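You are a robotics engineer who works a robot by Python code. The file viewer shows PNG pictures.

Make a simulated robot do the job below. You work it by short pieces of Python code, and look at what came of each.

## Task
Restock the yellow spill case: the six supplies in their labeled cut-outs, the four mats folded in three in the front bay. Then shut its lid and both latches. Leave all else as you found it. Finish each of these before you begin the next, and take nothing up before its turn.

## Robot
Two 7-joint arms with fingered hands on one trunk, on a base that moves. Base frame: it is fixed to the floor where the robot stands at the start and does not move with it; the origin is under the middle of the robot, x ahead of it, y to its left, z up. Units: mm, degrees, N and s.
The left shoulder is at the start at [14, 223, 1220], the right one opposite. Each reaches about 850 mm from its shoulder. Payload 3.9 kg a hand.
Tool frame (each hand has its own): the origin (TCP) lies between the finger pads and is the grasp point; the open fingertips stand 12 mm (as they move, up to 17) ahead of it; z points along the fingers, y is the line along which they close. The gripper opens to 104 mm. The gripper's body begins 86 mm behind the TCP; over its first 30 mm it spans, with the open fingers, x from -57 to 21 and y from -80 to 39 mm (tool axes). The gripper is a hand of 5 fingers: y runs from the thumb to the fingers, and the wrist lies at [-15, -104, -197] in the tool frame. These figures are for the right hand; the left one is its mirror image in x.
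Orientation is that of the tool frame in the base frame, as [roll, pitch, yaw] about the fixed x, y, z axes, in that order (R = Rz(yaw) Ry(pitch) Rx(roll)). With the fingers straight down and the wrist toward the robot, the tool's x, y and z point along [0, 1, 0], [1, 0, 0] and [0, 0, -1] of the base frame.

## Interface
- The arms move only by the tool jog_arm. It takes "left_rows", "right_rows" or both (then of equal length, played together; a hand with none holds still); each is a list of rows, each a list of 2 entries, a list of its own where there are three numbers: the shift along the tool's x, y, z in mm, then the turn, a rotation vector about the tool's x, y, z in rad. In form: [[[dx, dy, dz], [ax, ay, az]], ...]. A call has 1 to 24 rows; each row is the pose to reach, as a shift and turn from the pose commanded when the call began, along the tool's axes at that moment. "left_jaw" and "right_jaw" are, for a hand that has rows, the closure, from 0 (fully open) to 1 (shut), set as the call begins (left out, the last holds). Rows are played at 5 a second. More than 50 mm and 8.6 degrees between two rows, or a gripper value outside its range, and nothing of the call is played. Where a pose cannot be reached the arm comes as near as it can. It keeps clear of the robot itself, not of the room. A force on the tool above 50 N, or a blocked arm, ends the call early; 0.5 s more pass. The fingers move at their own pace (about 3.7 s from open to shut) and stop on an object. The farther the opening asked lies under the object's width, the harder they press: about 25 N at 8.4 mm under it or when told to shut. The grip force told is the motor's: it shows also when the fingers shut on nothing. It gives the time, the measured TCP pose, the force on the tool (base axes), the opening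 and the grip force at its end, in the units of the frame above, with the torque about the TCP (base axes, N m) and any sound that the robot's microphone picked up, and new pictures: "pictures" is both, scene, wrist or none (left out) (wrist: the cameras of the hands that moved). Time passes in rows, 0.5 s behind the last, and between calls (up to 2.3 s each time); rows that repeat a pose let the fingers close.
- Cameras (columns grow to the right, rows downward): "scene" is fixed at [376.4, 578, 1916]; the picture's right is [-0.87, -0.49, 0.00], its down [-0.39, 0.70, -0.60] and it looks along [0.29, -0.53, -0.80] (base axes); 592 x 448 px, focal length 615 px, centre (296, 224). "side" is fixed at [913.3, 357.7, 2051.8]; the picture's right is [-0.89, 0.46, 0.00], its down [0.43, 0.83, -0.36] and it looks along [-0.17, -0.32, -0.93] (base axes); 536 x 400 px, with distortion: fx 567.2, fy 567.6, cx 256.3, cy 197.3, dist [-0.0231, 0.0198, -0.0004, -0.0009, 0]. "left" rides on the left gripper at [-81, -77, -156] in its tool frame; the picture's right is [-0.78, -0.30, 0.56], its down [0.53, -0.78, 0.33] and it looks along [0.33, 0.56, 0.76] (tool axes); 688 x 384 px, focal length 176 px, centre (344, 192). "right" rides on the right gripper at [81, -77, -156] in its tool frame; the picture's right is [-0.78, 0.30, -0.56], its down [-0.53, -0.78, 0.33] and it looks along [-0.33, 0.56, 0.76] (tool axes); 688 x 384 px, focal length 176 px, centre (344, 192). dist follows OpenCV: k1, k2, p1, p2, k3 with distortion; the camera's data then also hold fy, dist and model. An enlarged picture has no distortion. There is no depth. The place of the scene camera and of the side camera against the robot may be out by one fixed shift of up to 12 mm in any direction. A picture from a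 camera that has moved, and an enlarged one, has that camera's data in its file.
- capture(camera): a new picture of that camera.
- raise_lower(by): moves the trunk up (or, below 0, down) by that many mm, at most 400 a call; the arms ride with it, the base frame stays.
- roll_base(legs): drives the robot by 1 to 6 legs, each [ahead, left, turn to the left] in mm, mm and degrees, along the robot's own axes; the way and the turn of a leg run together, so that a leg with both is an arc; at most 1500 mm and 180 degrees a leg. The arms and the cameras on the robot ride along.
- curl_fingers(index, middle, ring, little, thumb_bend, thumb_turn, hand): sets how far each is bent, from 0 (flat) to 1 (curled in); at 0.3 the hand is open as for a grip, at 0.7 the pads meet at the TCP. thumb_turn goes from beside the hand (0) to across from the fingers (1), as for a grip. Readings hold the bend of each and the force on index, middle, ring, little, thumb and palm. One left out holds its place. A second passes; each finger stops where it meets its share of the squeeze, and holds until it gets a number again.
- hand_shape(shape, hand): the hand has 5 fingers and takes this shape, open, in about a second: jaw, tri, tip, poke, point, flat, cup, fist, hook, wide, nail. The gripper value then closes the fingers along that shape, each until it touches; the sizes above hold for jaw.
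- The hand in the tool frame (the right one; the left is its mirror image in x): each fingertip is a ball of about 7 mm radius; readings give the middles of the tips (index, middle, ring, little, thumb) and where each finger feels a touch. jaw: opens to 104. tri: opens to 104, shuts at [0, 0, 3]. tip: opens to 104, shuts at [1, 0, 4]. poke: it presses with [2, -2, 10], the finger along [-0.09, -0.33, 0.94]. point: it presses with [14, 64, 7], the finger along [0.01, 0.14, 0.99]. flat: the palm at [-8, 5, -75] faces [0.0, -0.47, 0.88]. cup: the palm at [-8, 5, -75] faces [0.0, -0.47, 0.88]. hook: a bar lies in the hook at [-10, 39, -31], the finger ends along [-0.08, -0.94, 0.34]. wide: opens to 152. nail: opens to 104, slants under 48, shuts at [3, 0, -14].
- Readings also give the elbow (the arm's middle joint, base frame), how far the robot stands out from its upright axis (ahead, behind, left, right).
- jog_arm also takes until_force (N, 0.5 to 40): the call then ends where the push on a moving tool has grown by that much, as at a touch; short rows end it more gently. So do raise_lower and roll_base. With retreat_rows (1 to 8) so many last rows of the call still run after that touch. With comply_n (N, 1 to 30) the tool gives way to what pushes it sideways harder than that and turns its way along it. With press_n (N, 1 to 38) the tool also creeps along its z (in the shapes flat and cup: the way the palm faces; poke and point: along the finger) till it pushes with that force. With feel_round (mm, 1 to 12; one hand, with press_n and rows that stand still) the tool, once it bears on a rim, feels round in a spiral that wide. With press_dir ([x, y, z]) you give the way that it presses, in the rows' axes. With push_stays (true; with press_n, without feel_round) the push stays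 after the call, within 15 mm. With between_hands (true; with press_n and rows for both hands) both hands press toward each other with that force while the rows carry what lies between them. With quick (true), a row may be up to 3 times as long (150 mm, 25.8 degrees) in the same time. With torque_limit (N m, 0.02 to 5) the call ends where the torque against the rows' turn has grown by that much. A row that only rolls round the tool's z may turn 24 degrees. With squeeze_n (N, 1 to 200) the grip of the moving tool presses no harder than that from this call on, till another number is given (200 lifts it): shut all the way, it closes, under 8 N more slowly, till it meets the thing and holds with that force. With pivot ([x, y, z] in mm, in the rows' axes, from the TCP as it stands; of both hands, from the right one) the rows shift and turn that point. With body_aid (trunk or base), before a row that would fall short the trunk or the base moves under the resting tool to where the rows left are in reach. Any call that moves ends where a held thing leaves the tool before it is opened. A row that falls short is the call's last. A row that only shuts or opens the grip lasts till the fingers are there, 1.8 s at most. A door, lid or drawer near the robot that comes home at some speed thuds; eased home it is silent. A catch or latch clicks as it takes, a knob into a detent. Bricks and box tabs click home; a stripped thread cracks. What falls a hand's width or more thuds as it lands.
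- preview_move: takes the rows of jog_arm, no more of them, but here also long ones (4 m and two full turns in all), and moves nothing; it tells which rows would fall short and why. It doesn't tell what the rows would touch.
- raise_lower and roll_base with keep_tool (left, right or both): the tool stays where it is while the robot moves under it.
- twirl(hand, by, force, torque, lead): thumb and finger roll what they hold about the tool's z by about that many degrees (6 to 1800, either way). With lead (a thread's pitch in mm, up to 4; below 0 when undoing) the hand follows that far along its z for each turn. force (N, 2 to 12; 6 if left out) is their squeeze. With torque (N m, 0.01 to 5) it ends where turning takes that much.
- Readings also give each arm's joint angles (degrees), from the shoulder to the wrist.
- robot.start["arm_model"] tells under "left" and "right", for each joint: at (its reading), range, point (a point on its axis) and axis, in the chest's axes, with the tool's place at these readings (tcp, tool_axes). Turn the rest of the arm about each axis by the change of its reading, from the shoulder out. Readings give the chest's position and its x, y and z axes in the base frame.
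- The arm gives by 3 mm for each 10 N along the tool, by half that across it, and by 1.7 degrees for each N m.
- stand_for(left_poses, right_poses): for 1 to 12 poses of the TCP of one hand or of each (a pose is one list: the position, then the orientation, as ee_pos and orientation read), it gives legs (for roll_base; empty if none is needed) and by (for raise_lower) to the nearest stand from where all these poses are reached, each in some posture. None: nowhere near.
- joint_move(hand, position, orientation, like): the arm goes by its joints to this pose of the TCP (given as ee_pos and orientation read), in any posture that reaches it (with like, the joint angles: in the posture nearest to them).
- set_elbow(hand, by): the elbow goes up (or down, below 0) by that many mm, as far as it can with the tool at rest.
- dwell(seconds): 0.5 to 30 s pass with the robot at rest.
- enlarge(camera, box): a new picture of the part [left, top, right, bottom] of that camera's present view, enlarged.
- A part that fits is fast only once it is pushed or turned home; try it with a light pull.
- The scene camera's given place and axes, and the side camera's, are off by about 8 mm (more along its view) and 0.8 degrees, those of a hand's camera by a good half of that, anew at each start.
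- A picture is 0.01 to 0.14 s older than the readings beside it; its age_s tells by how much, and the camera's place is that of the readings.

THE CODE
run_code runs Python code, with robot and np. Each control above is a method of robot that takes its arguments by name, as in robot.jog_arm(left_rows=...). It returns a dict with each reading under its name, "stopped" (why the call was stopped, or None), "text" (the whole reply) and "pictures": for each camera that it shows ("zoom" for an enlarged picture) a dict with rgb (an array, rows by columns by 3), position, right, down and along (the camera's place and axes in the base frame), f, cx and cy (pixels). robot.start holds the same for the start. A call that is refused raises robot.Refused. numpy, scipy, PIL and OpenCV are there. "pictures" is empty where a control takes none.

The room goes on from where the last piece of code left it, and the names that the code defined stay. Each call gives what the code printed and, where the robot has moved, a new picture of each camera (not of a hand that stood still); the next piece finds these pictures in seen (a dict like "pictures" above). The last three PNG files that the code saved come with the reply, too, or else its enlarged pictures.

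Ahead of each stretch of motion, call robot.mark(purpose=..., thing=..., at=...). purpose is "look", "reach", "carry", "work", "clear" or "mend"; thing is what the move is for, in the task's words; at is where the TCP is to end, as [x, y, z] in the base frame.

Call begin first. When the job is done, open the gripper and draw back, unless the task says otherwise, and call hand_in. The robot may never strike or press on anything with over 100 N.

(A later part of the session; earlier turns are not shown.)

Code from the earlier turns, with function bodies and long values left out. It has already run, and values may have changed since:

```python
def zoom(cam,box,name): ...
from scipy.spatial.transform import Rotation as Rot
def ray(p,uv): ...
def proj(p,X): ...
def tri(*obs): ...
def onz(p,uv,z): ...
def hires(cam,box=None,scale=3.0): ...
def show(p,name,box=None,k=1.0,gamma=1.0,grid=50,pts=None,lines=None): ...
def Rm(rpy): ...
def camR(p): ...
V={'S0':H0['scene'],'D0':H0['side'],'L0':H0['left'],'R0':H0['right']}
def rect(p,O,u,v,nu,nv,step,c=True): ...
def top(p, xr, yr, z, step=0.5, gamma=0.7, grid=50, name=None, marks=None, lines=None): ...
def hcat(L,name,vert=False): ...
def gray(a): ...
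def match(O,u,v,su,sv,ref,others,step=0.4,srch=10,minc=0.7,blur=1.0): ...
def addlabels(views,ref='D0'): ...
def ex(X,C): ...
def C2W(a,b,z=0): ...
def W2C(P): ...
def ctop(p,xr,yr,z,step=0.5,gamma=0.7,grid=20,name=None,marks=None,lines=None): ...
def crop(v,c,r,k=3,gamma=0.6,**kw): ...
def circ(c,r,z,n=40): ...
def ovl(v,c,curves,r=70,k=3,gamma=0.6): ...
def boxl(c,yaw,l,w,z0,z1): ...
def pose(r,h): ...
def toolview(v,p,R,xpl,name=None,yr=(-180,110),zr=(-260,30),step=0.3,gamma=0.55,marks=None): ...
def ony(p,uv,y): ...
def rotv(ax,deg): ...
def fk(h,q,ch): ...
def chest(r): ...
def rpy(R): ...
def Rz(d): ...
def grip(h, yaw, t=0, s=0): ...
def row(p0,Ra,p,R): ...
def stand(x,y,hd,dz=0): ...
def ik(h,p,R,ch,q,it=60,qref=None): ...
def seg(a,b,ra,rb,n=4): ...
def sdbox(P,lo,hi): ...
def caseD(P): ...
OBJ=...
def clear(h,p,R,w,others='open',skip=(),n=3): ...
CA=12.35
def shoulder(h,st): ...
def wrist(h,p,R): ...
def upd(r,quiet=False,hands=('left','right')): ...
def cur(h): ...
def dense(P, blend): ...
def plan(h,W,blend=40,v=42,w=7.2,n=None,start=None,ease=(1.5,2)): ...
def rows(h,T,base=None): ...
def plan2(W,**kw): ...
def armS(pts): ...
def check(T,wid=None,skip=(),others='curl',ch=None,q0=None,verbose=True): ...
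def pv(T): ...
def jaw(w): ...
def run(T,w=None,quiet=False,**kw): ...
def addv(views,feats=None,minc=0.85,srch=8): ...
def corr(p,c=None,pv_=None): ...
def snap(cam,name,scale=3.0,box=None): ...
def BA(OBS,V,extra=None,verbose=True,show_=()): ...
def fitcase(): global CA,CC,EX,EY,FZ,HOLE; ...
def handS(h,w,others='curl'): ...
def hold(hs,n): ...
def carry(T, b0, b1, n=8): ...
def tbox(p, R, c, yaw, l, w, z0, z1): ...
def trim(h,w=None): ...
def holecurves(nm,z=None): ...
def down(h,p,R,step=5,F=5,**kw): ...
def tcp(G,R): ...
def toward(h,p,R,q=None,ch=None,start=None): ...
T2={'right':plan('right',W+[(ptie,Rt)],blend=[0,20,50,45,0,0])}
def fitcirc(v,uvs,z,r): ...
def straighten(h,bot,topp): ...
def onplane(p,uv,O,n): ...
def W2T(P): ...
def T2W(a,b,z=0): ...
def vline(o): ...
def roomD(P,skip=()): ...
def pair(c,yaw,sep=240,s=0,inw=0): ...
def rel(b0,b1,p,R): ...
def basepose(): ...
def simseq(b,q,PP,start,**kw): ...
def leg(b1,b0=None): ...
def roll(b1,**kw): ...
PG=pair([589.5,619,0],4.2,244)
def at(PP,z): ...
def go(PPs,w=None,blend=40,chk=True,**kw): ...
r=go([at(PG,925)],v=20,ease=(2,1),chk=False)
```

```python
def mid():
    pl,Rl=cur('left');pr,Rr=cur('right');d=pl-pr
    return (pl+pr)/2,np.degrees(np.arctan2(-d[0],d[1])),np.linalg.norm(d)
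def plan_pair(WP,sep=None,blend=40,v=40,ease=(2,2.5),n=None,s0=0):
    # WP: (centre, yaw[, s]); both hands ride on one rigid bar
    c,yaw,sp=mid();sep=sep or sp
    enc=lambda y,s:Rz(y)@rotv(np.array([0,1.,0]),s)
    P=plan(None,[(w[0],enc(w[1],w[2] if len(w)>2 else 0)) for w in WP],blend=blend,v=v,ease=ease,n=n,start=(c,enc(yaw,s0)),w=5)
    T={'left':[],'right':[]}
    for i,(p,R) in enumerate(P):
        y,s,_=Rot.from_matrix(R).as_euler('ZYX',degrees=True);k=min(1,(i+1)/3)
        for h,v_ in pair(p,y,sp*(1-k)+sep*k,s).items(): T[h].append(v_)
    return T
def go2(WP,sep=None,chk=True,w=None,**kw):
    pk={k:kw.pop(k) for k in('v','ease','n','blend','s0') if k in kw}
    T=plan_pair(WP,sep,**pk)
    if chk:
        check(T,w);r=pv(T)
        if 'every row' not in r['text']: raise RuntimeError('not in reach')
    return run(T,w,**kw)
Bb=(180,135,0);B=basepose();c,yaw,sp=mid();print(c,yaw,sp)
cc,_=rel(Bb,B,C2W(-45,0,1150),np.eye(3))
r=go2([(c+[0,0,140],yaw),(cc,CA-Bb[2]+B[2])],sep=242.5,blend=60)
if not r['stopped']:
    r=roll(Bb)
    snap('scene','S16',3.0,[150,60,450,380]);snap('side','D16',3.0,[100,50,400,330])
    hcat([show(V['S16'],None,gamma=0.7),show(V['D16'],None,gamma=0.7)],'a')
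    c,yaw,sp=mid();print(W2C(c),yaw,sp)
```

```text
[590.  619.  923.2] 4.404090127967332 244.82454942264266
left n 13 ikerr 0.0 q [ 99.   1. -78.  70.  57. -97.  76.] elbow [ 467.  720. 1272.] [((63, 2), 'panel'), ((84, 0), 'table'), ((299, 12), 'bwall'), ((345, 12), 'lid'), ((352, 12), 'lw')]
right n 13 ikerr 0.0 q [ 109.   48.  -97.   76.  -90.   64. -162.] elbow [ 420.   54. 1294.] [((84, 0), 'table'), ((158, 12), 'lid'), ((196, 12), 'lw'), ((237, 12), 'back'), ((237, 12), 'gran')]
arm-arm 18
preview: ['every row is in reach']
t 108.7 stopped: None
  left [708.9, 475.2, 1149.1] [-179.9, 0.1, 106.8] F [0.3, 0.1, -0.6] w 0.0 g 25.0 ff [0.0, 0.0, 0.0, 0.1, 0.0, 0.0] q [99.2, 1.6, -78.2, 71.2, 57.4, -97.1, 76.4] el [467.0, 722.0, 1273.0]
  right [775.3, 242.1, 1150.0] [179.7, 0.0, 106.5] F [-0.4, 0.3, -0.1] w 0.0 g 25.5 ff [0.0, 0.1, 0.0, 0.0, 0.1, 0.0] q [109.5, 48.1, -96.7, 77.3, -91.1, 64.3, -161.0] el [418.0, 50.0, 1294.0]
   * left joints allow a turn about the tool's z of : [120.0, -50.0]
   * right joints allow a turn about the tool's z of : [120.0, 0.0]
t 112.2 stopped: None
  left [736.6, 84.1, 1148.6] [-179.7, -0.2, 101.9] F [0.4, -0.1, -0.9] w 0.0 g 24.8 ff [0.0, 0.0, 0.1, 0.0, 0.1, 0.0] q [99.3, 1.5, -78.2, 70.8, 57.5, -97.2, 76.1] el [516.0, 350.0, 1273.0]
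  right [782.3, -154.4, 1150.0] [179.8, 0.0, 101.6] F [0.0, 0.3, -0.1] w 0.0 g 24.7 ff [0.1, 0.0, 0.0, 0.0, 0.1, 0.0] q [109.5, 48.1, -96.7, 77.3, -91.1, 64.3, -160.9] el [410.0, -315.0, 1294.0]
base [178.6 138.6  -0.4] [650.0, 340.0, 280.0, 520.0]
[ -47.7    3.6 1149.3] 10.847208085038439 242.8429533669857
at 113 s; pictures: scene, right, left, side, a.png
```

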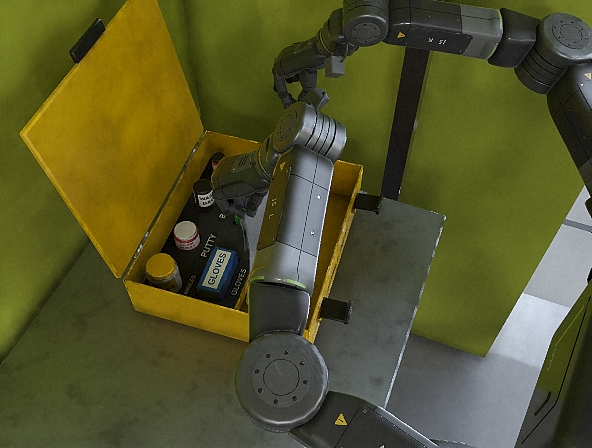

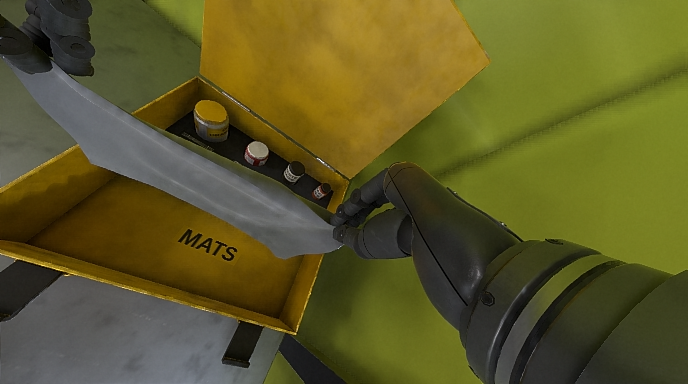

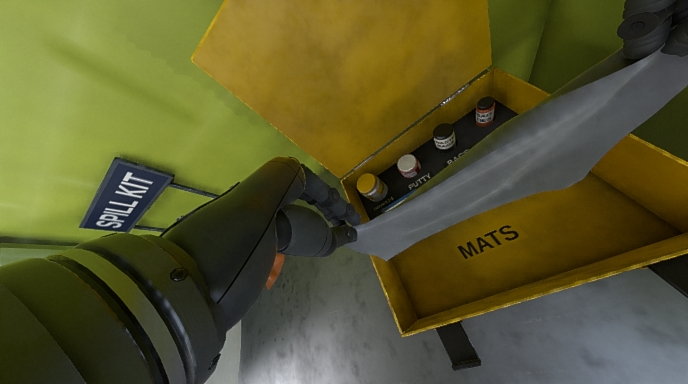

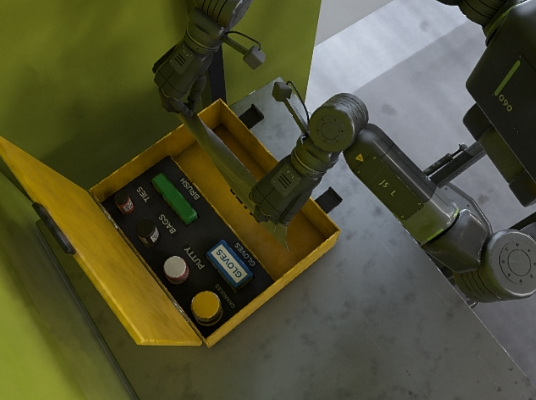

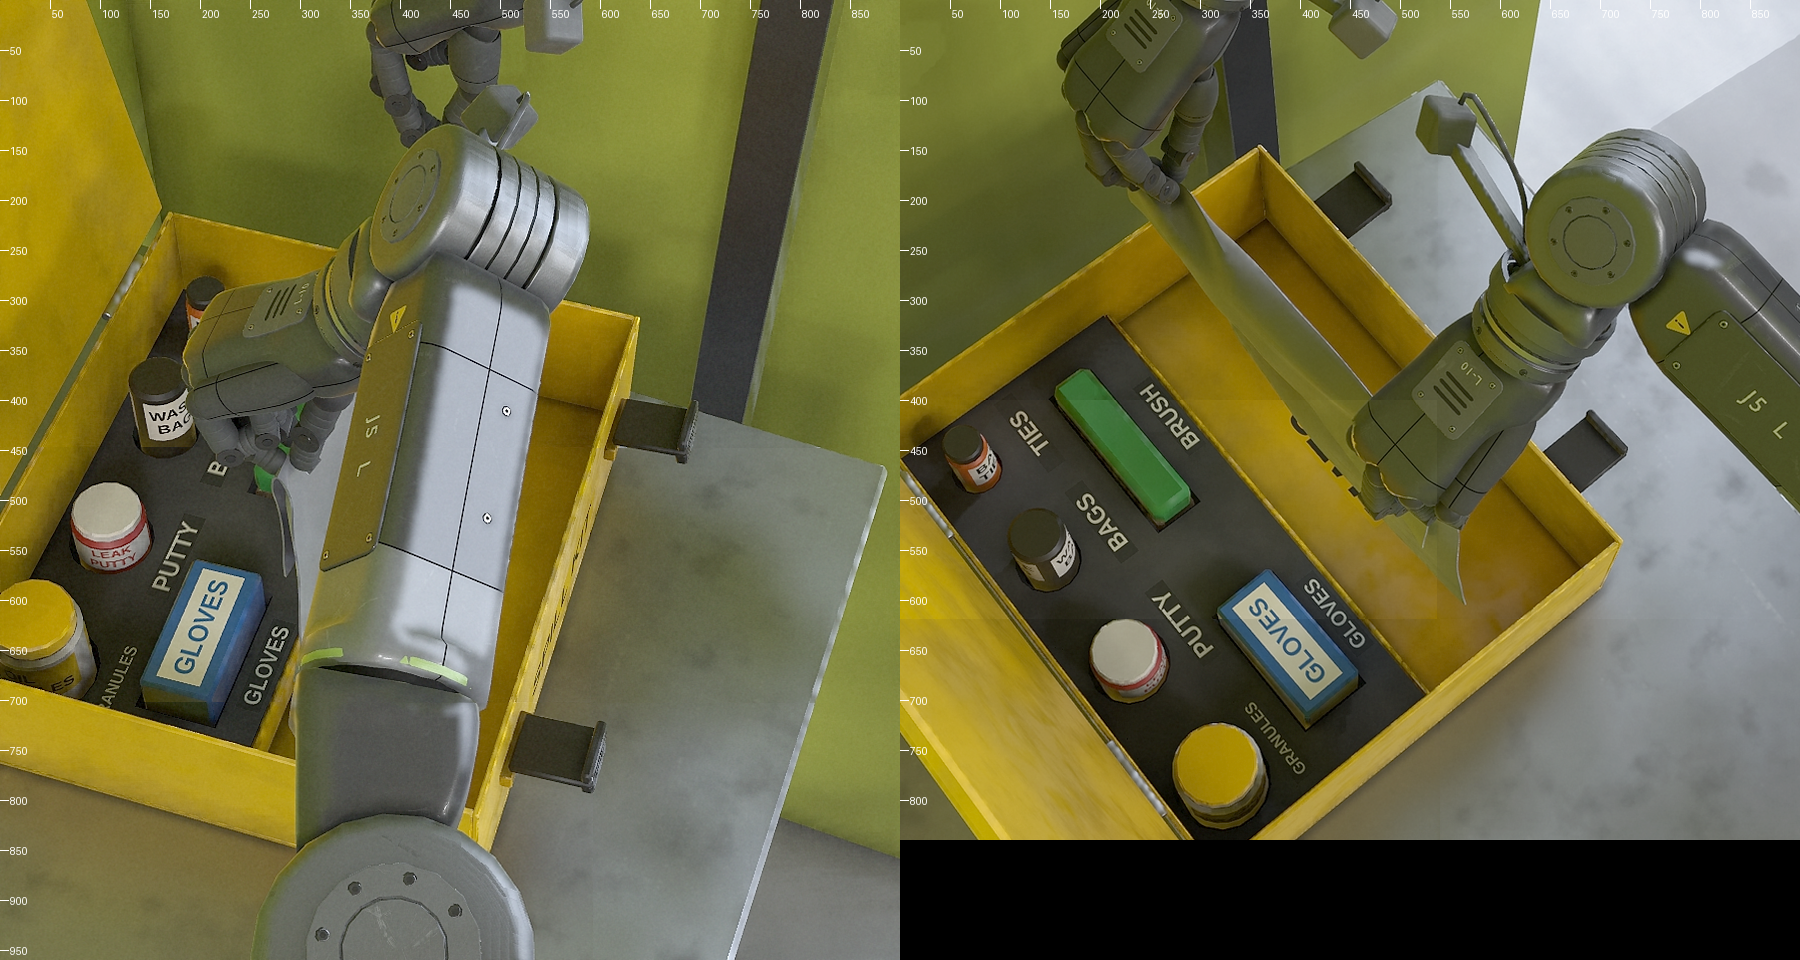

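```python
snap('left','L16');snap('right','R16')
hcat([show(V['L16'],None,[1000,100,2064,900],gamma=0.7),show(V['R16'],None,[0,100,1100,900],gamma=0.7)],'a',True)
print(T2(L16=(388*3,261*3),R16=(92*3,163*3)),T2(L16=(586*3,177*3),R16=(283*3,259*3)))
```

```text
Traceback (most recent call last):
  File "code69", line 4, in <module>
    print(T2(L16=(388*3,261*3),R16=(92*3,163*3)),T2(L16=(586*3,177*3),R16=(283*3,259*3)))
          ~~^^^^^^^^^^^^^^^^^^^^^^^^^^^^^^^^^^^^
TypeError: 'dict' object is not callable
at 113 s; pictures: a.png
```

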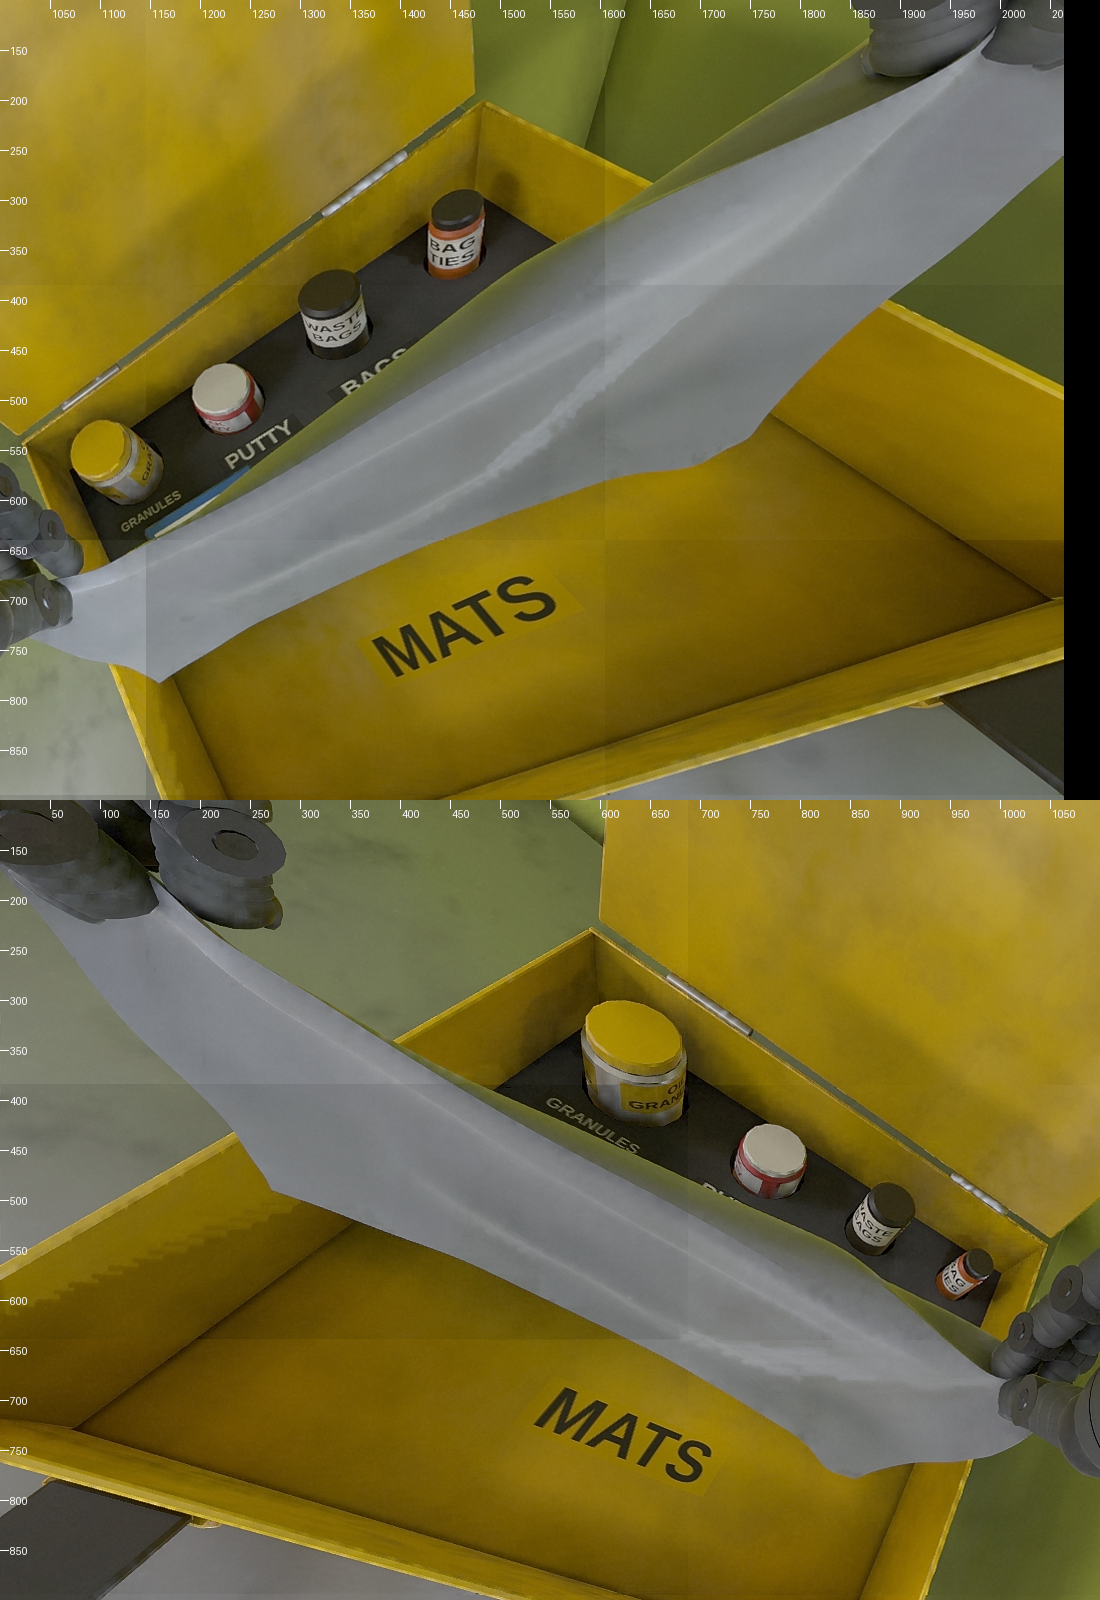

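```python
def TT(**o):
    Xx,e=tri(*[(corr(V[v]),uv) for v,uv in o.items()]);return Xx.round(1).tolist(),W2C(Xx).round(1).tolist(),e.round(1).tolist()
print(TT(L16=(1159,783),R16=(271,489)));print(TT(L16=(1750,537),R16=(860,778)));print(TT(L16=(1690,567),R16=(822,768)))
print(TT(S16=(286,577),D16=(1425-900,548)),TT(D16=(1465-900,603),L16=(1159,783)))
print(W2C(cur('left')[0]),W2C(cur('right')[0]))
```

```text
([711.8, 124.0, 956.4], [-60.8, 169.3, 956.4], [0.0, 0.0])
([762.4, -170.2, 952.6], [-73.2, -129.0, 952.6], [0.8, 0.8])
([754.6, -146.4, 956.9], [-75.9, -104.1, 956.9], [0.4, 0.4])
([733.8, 99.6, 1050.7], [-44.5, 140.7, 1050.7], [0.1, 0.1]) ([711.7, 121.8, 961.7], [-61.4, 167.1, 961.7], [0.4, 0.4])
[ -45.   125.  1148.6] [ -50.5 -117.7 1150. ]
at 113 s; pictures: none, as the robot has not moved
```

```python
robot.mark(purpose='work',thing='grey mat',at=C2W(-124,-5,957).tolist())
WP=[(C2W(-16,-5,1075),CA),(C2W(-16,-5,1044),CA),(C2W(-42,-5,1035),CA),(C2W(-80,-5,1008),CA),(C2W(-124,-5,960),CA)]
r=go2(WP,sep=242.5,blend=[0,20,8,15,15,0],v=18,ease=(1.5,2))
def baylook(tag):
    snap('left','L'+tag);snap('right','R'+tag);snap('side','D'+tag,3.0,[130,80,370,310]);snap('scene','S'+tag,3.0,[180,130,400,380])
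    hcat([show(V['L'+tag],None,[850,0,2064,1152],0.7,gamma=0.65),show(V['R'+tag],None,[0,0,1214,1152],0.7,gamma=0.65)],'a')
    hcat([show(V['S'+tag],None,gamma=0.7),show(V['D'+tag],None,gamma=0.7)],'b')
baylook('17')
```

```text
left n 16 ikerr 0.1 q [ 81.   2. -91.  88.  44. -94.  98.] elbow [ 518.  352. 1167.] [((29, 15), 'front'), ((39, 15), 'latchL'), ((54, 15), 'lw'), ((106, 15), 'table'), ((114, 15), 'foam')]
right n 16 ikerr 0.1 q [  94.   62. -105.   97. -110.   44. -148.] elbow [ 359. -366. 1223.] [((29, 15), 'front'), ((39, 15), 'latchR'), ((48, 15), 'rw'), ((71, 15), 'wall'), ((95, 11), 'post')]
arm-arm 18
preview: ['every row is in reach']
t 116.3 stopped: None
  left [661.2, 58.2, 960.3] [179.9, 0.1, 102.2] F [0.5, 0.1, -0.8] w 0.0 g 24.4 ff [0.1, 0.0, 0.1, 0.1, 0.0, 0.1] q [81.4, 2.3, -90.4, 88.4, 43.9, -94.3, 97.7] el [516.0, 354.0, 1167.0]
  right [712.1, -178.7, 959.5] [179.9, 0.2, 102.0] F [0.1, 0.6, -0.1] w 0.0 g 24.6 ff [0.0, 0.0, 0.1, 0.1, 0.0, 0.0] q [92.8, 62.3, -103.9, 97.7, -110.5, 44.8, -147.2] el [357.0, -365.0, 1222.0]
   * left joints allow a turn about the tool's z of : [160.0, -70.0]
   * right joints allow a turn about the tool's z of : [180.0, -10.0]
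at 117 s; pictures: scene, right, left, side, a.png, b.png
```

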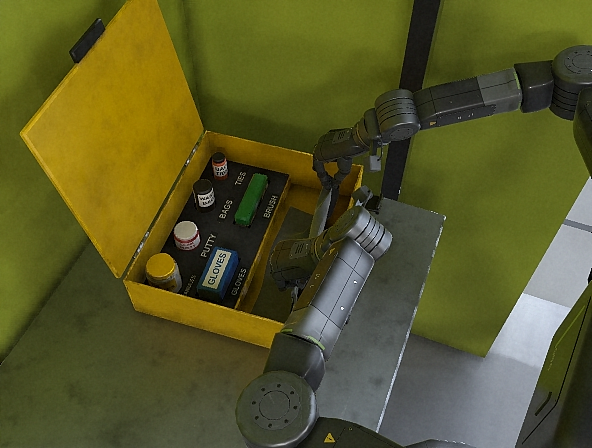

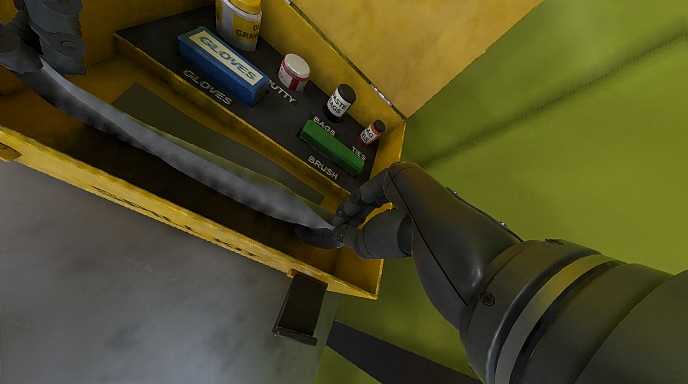

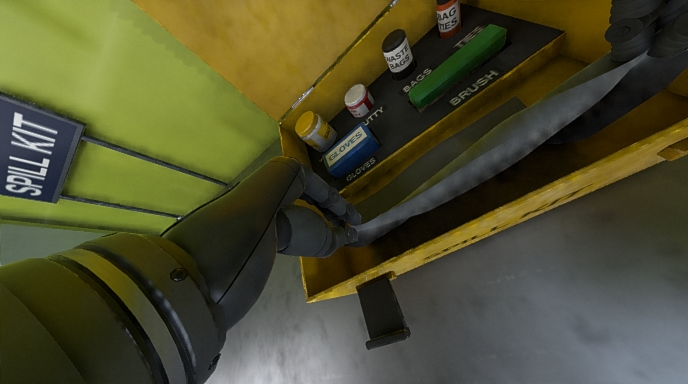

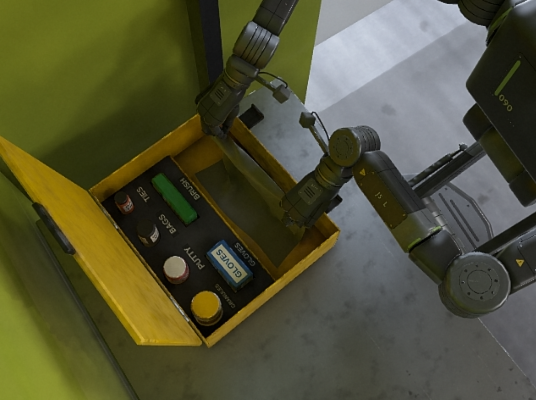

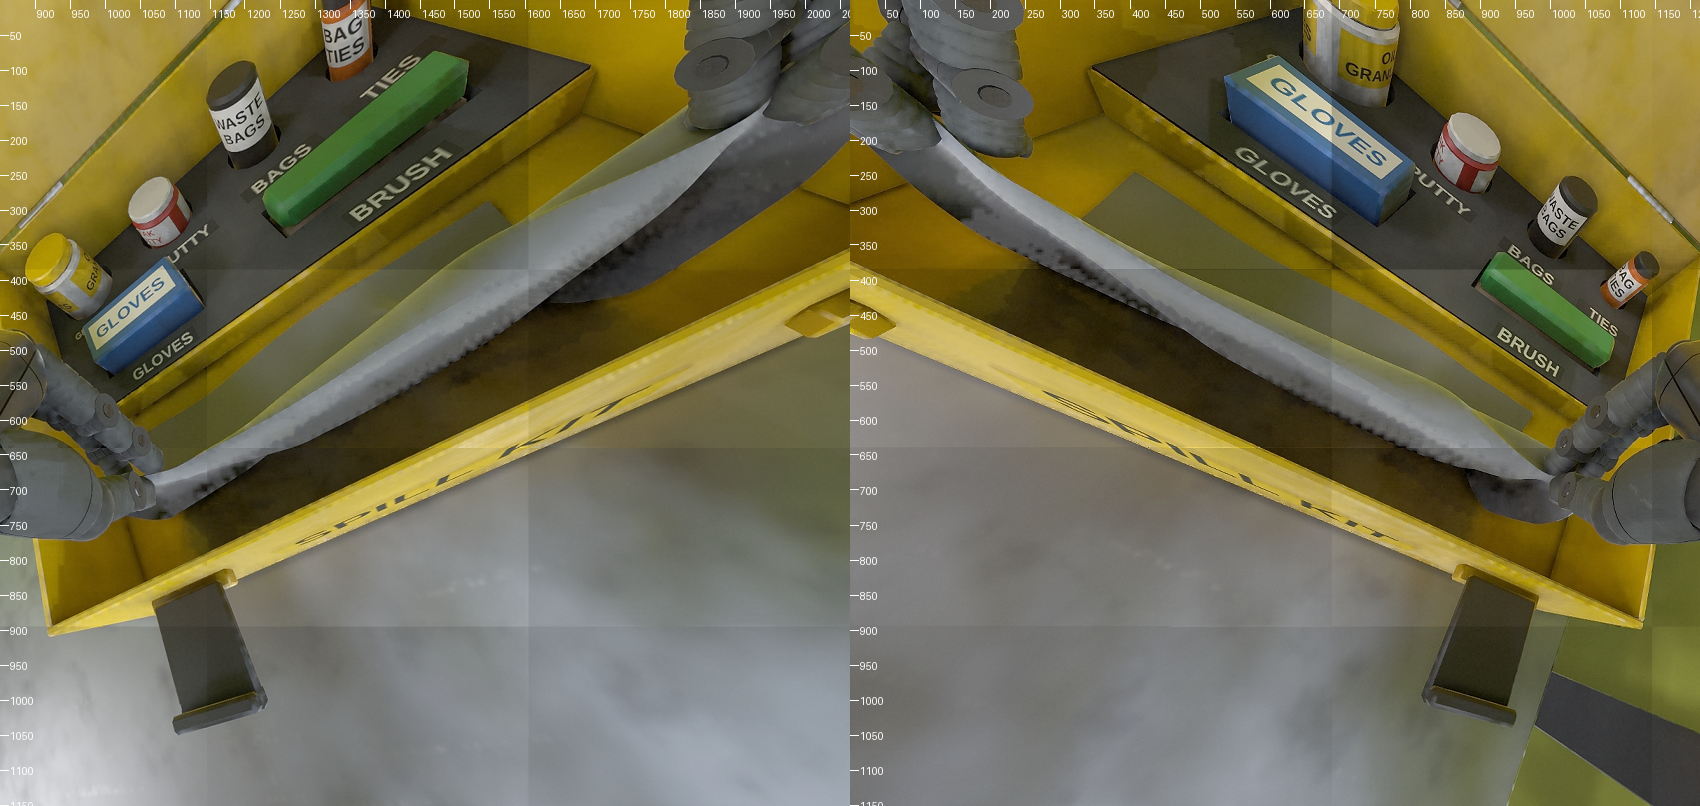

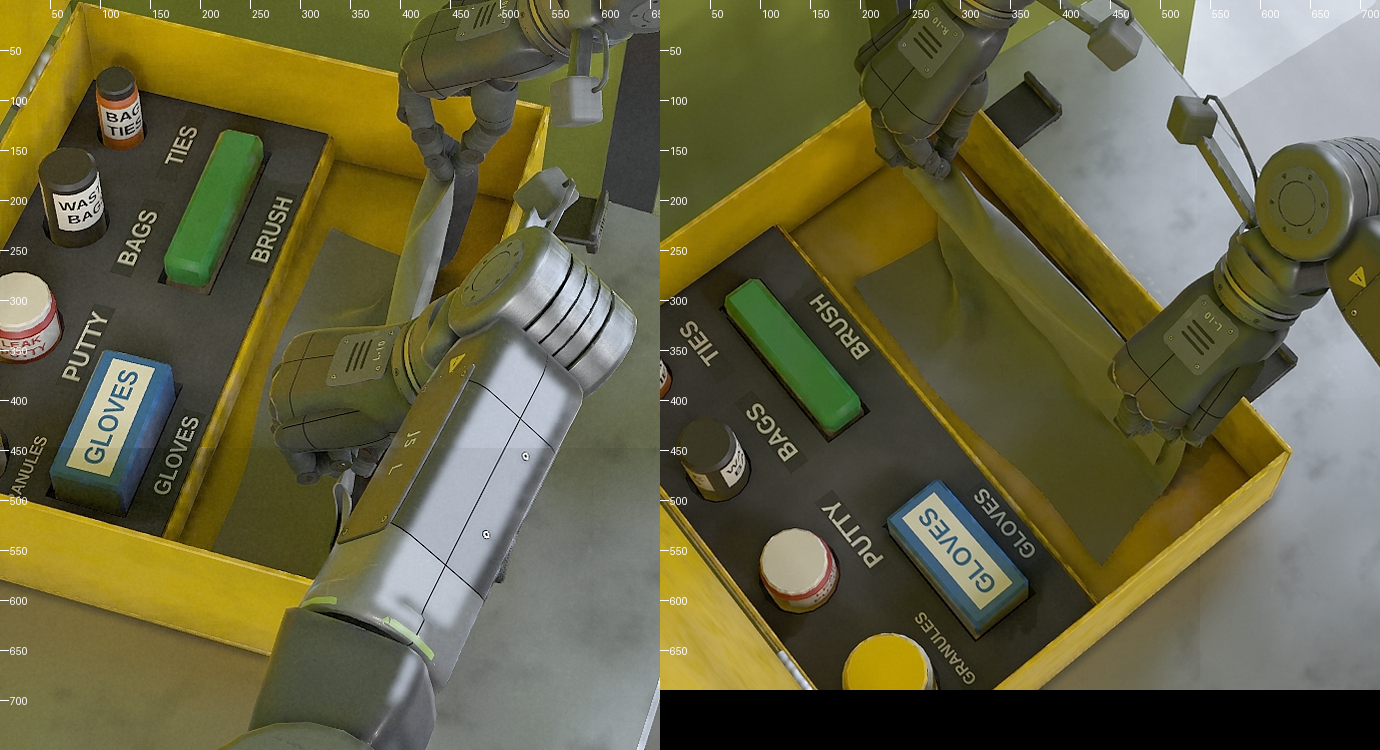

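```python
hcat([ctop(V[v],(-190,10),(-210,210),848,0.4,gamma=0.6) for v in('D17','R17')],'a',True)
print(TT(S17=(338,538),D17=(1163-660,487)))
```

```text
([663.7, 84.1, 881.0], [-116.2, 140.4, 881.0], [12.5, 12.5])
at 117 s; pictures: a.png
```

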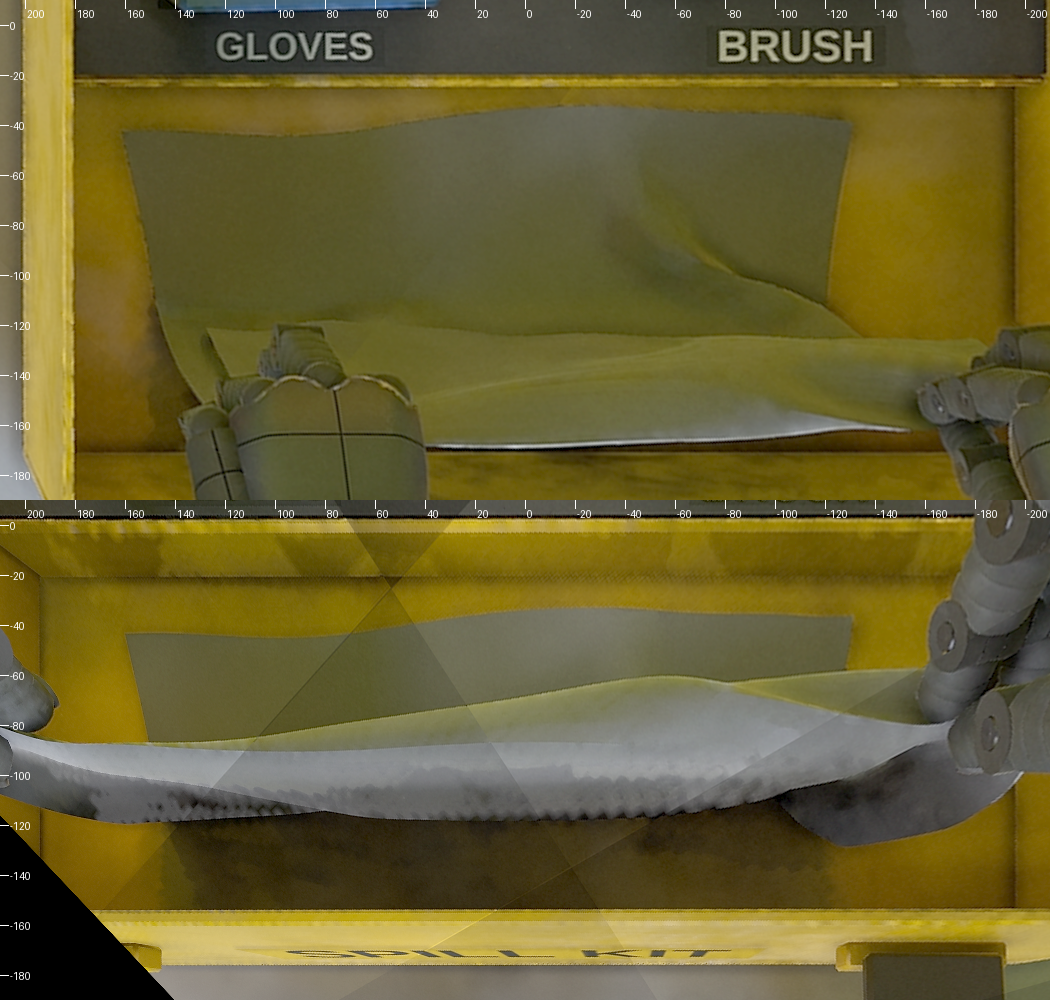

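```python
robot.mark(purpose='work',thing='grey mat',at=C2W(-49,5,872).tolist())
WP=[(C2W(-126,-2,946),CA),(C2W(-100,2,931),CA),(C2W(-72,5,909),CA),(C2W(-54,5,886),CA),(C2W(-49,5,872),CA)]
r=go2(WP,sep=242.5,blend=[0,6,12,12,8,0],v=15,ease=(1.5,2))
baylook('18')
ctop(V['D18'],(-190,10),(-210,210),852,0.4,gamma=0.6,name='c')
```

```text
left n 10 ikerr 0.1 q [ 75.   2. -95.  70.  39. -77.  90.] elbow [ 508.  349. 1129.] [((-2, 9), 'foam'), ((15, 9), 'lw'), ((17, 9), 'gloves'), ((18, 9), 'table'), ((23, 1), 'front')]
right n 10 ikerr 0.1 q [  83.   46. -105.   74. -108.   34. -151.] elbow [ 428. -307. 1180.] [((-2, 9), 'foam'), ((18, 9), 'table'), ((23, 1), 'front'), ((25, 9), 'brush'), ((25, 9), 'rw')]
arm-arm 18
preview: ['every row is in reach']
t 119.2 stopped: None
  left [732.1, 84.9, 871.7] [-179.9, -0.1, 102.1] F [0.4, 0.0, 0.1] w 0.0 g 25.2 ff [0.0, 0.0, 0.0, 0.0, 0.1, 0.0] q [74.5, 2.0, -94.5, 70.1, 38.6, -77.5, 90.2] el [507.0, 352.0, 1128.0]
  right [783.6, -151.7, 872.1] [-179.9, -0.4, 102.1] F [-0.1, 1.0, 0.3] w 0.0 g 24.4 ff [0.0, 0.1, 0.0, 0.1, 0.1, 0.0] q [82.1, 46.0, -103.9, 74.4, -108.1, 34.4, -151.7] el [426.0, -306.0, 1180.0]
   * left joints allow a turn about the tool's z of : [110.0, -50.0]
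   * right joints allow a turn about the tool's z of : [120.0, 0.0]
at 121 s; pictures: scene, right, left, side, a.png, b.png, c.png
```

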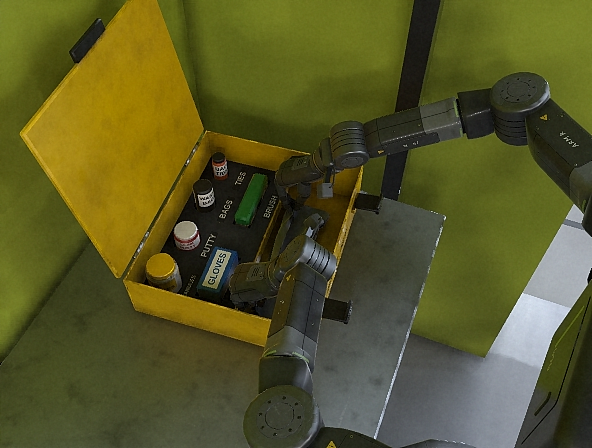

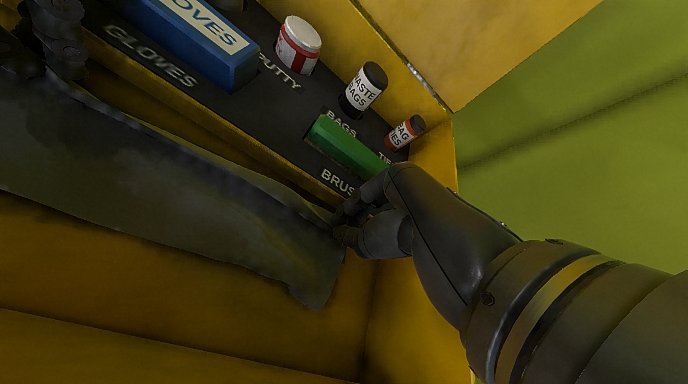

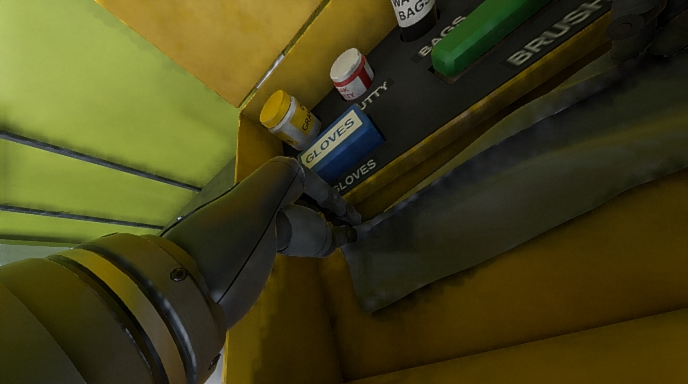

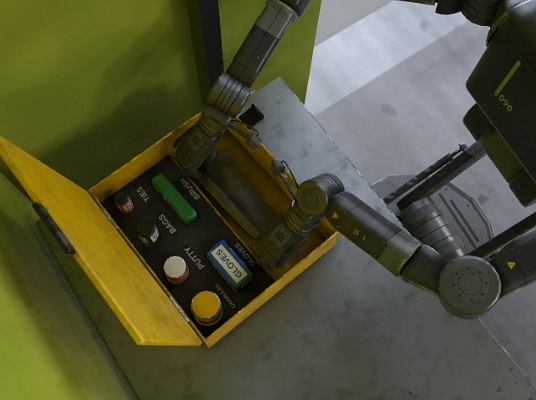

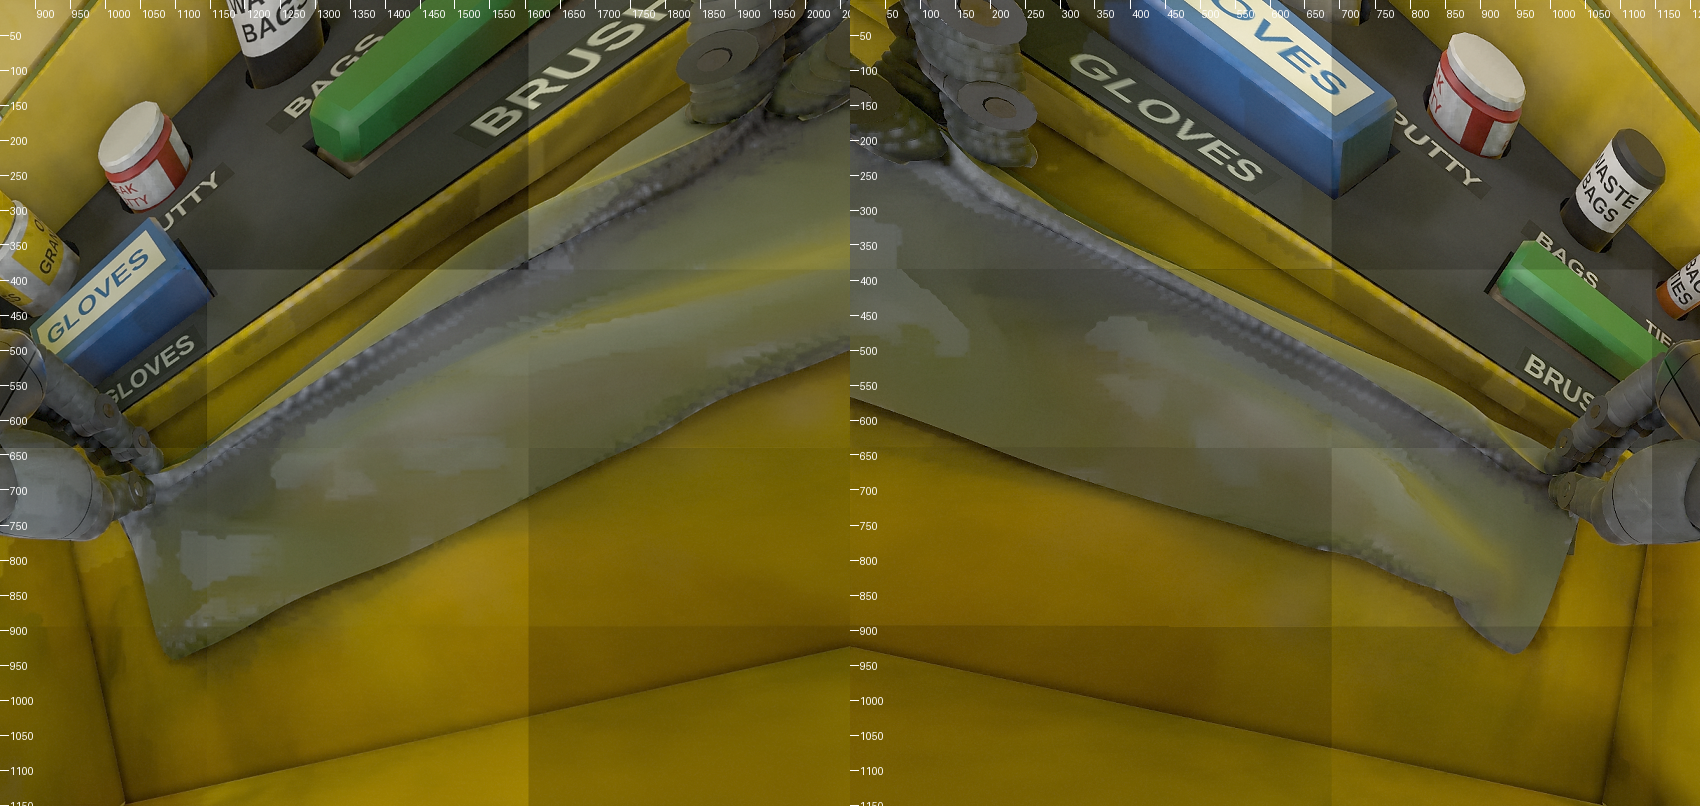

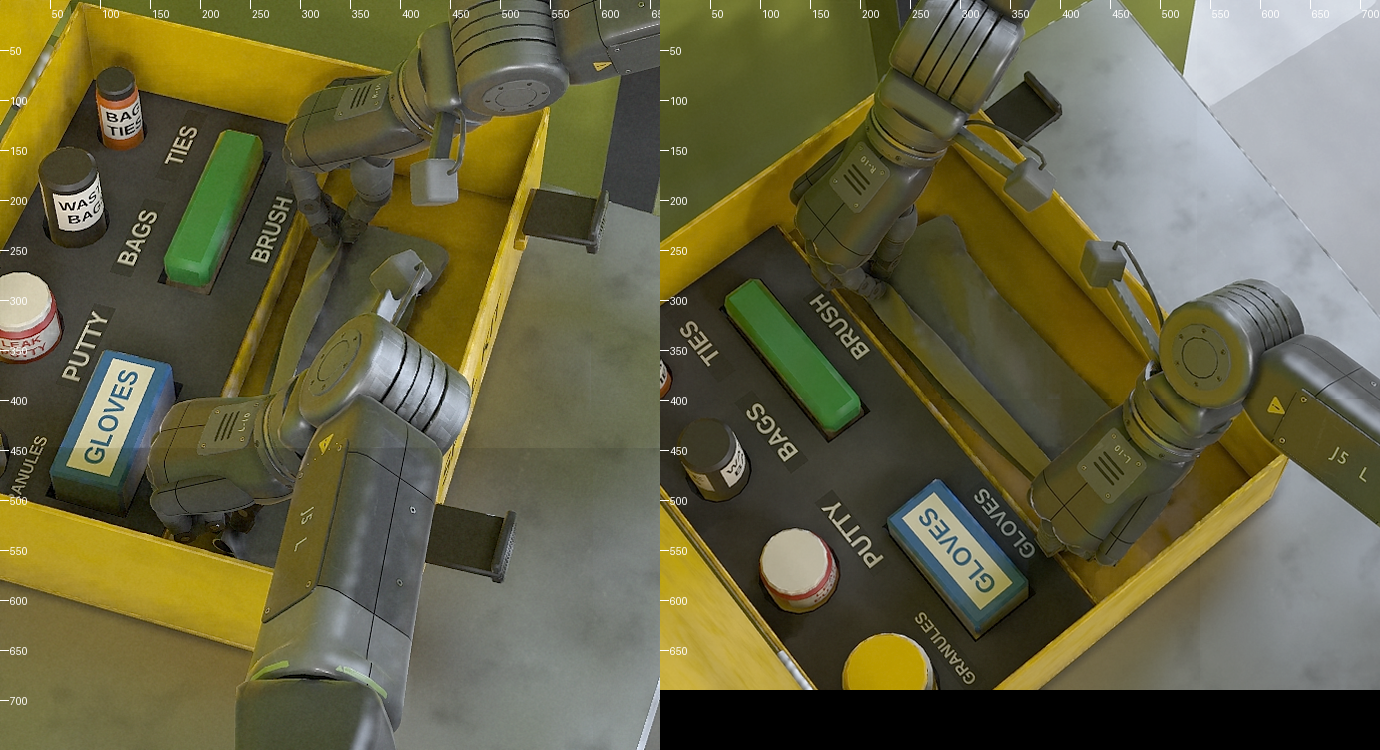

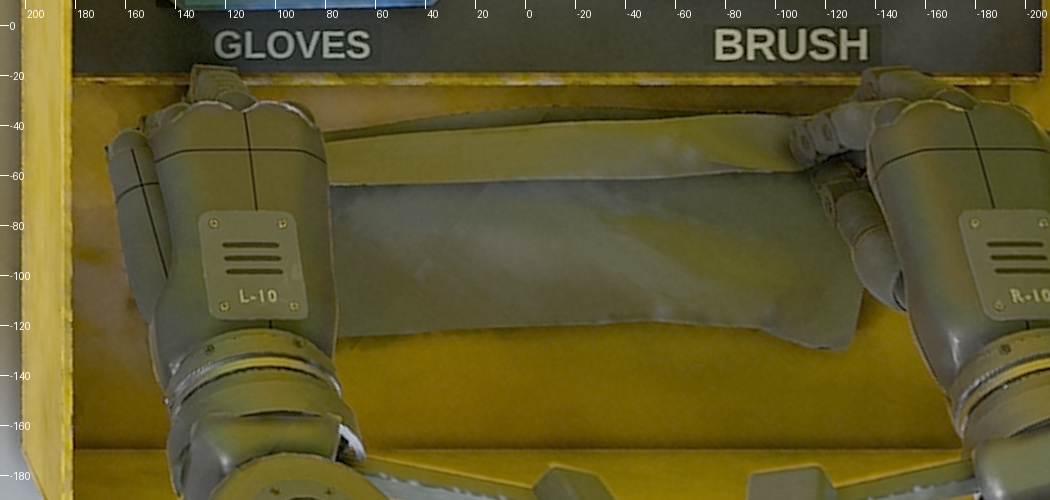

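```python
robot.mark(purpose='clear',thing='grey mat',at=C2W(-70,5,1010).tolist())
T=plan_pair([(C2W(-53,5,875),CA)],n=5)
r=run(T,{'left':24,'right':24})
r=go2([(C2W(-54,5,905),CA),(C2W(-75,5,1015),CA)],v=32,blend=20,w={'left':38,'right':38})
baylook('19')
hcat([ctop(V[v],(-190,10),(-210,210),854,0.4,gamma=0.6) for v in('L19','R19')],'c',True)
```

```text
t 122.9 stopped: None
  left [728.2, 83.4, 876.0] [179.9, -0.1, 102.2] F [-2.4, 0.9, 2.7] w 25.9 g 0.1 ff [0.1, 4.5, 0.0, 0.0, 0.0, 0.0] q [74.7, 2.0, -94.4, 70.9, 38.5, -78.2, 90.6] el [507.0, 353.0, 1130.0]
  right [779.3, -154.1, 876.2] [179.8, 0.1, 102.5] F [-1.1, -1.6, 2.0] w 25.6 g 0.1 ff [0.0, 2.6, 0.0, 0.0, 0.0, 0.1] q [83.5, 46.6, -105.9, 75.7, -108.3, 33.7, -150.9] el [424.0, -309.0, 1187.0]
   * left joints allow a turn about the tool's z of : [120.0, -50.0]
   * right joints allow a turn about the tool's z of : [120.0, 0.0]
left n 7 ikerr 0.1 q [ 86.   4. -86.  82.  48. -92.  89.] elbow [ 520.  363. 1200.] [((3, 0), 'foam'), ((18, 0), 'gloves'), ((19, 0), 'lw'), ((32, 0), 'table'), ((62, 0), 'front')]
right n 7 ikerr 0.1 q [  98.   54. -102.   88. -101.   50. -153.] elbow [ 395. -340. 1244.] [((3, 0), 'foam'), ((27, 0), 'brush'), ((28, 0), 'rw'), ((32, 0), 'table'), ((62, 0), 'front')]
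arm-arm 19
preview: ['every row is in reach']
t 124.8 stopped: None
  left [707.8, 79.5, 1013.9] [-179.9, 0.0, 102.1] F [0.3, 0.3, -0.6] w 39.2 g 0.0 ff [0.0, 0.0, 0.0, 0.0, 0.0, 0.0] q [87.0, 4.4, -86.6, 82.6, 48.8, -92.4, 88.9] el [520.0, 366.1, 1200.0]
  right [758.2, -157.4, 1014.3] [-179.8, 0.1, 101.9] F [0.0, 0.1, -0.2] w 38.2 g 0.0 ff [0.1, 0.0, 0.0, 0.0, 0.0, 0.0] q [97.9, 54.2, -101.7, 88.3, -102.1, 50.5, -152.3] el [394.0, -338.0, 1243.0]
   * left joints allow a turn about the tool's z of : [140.0, -70.0]
   * right joints allow a turn about the tool's z of : [140.0, -10.0]
at 125 s; pictures: scene, right, left, side, a.png, b.png, c.png
```

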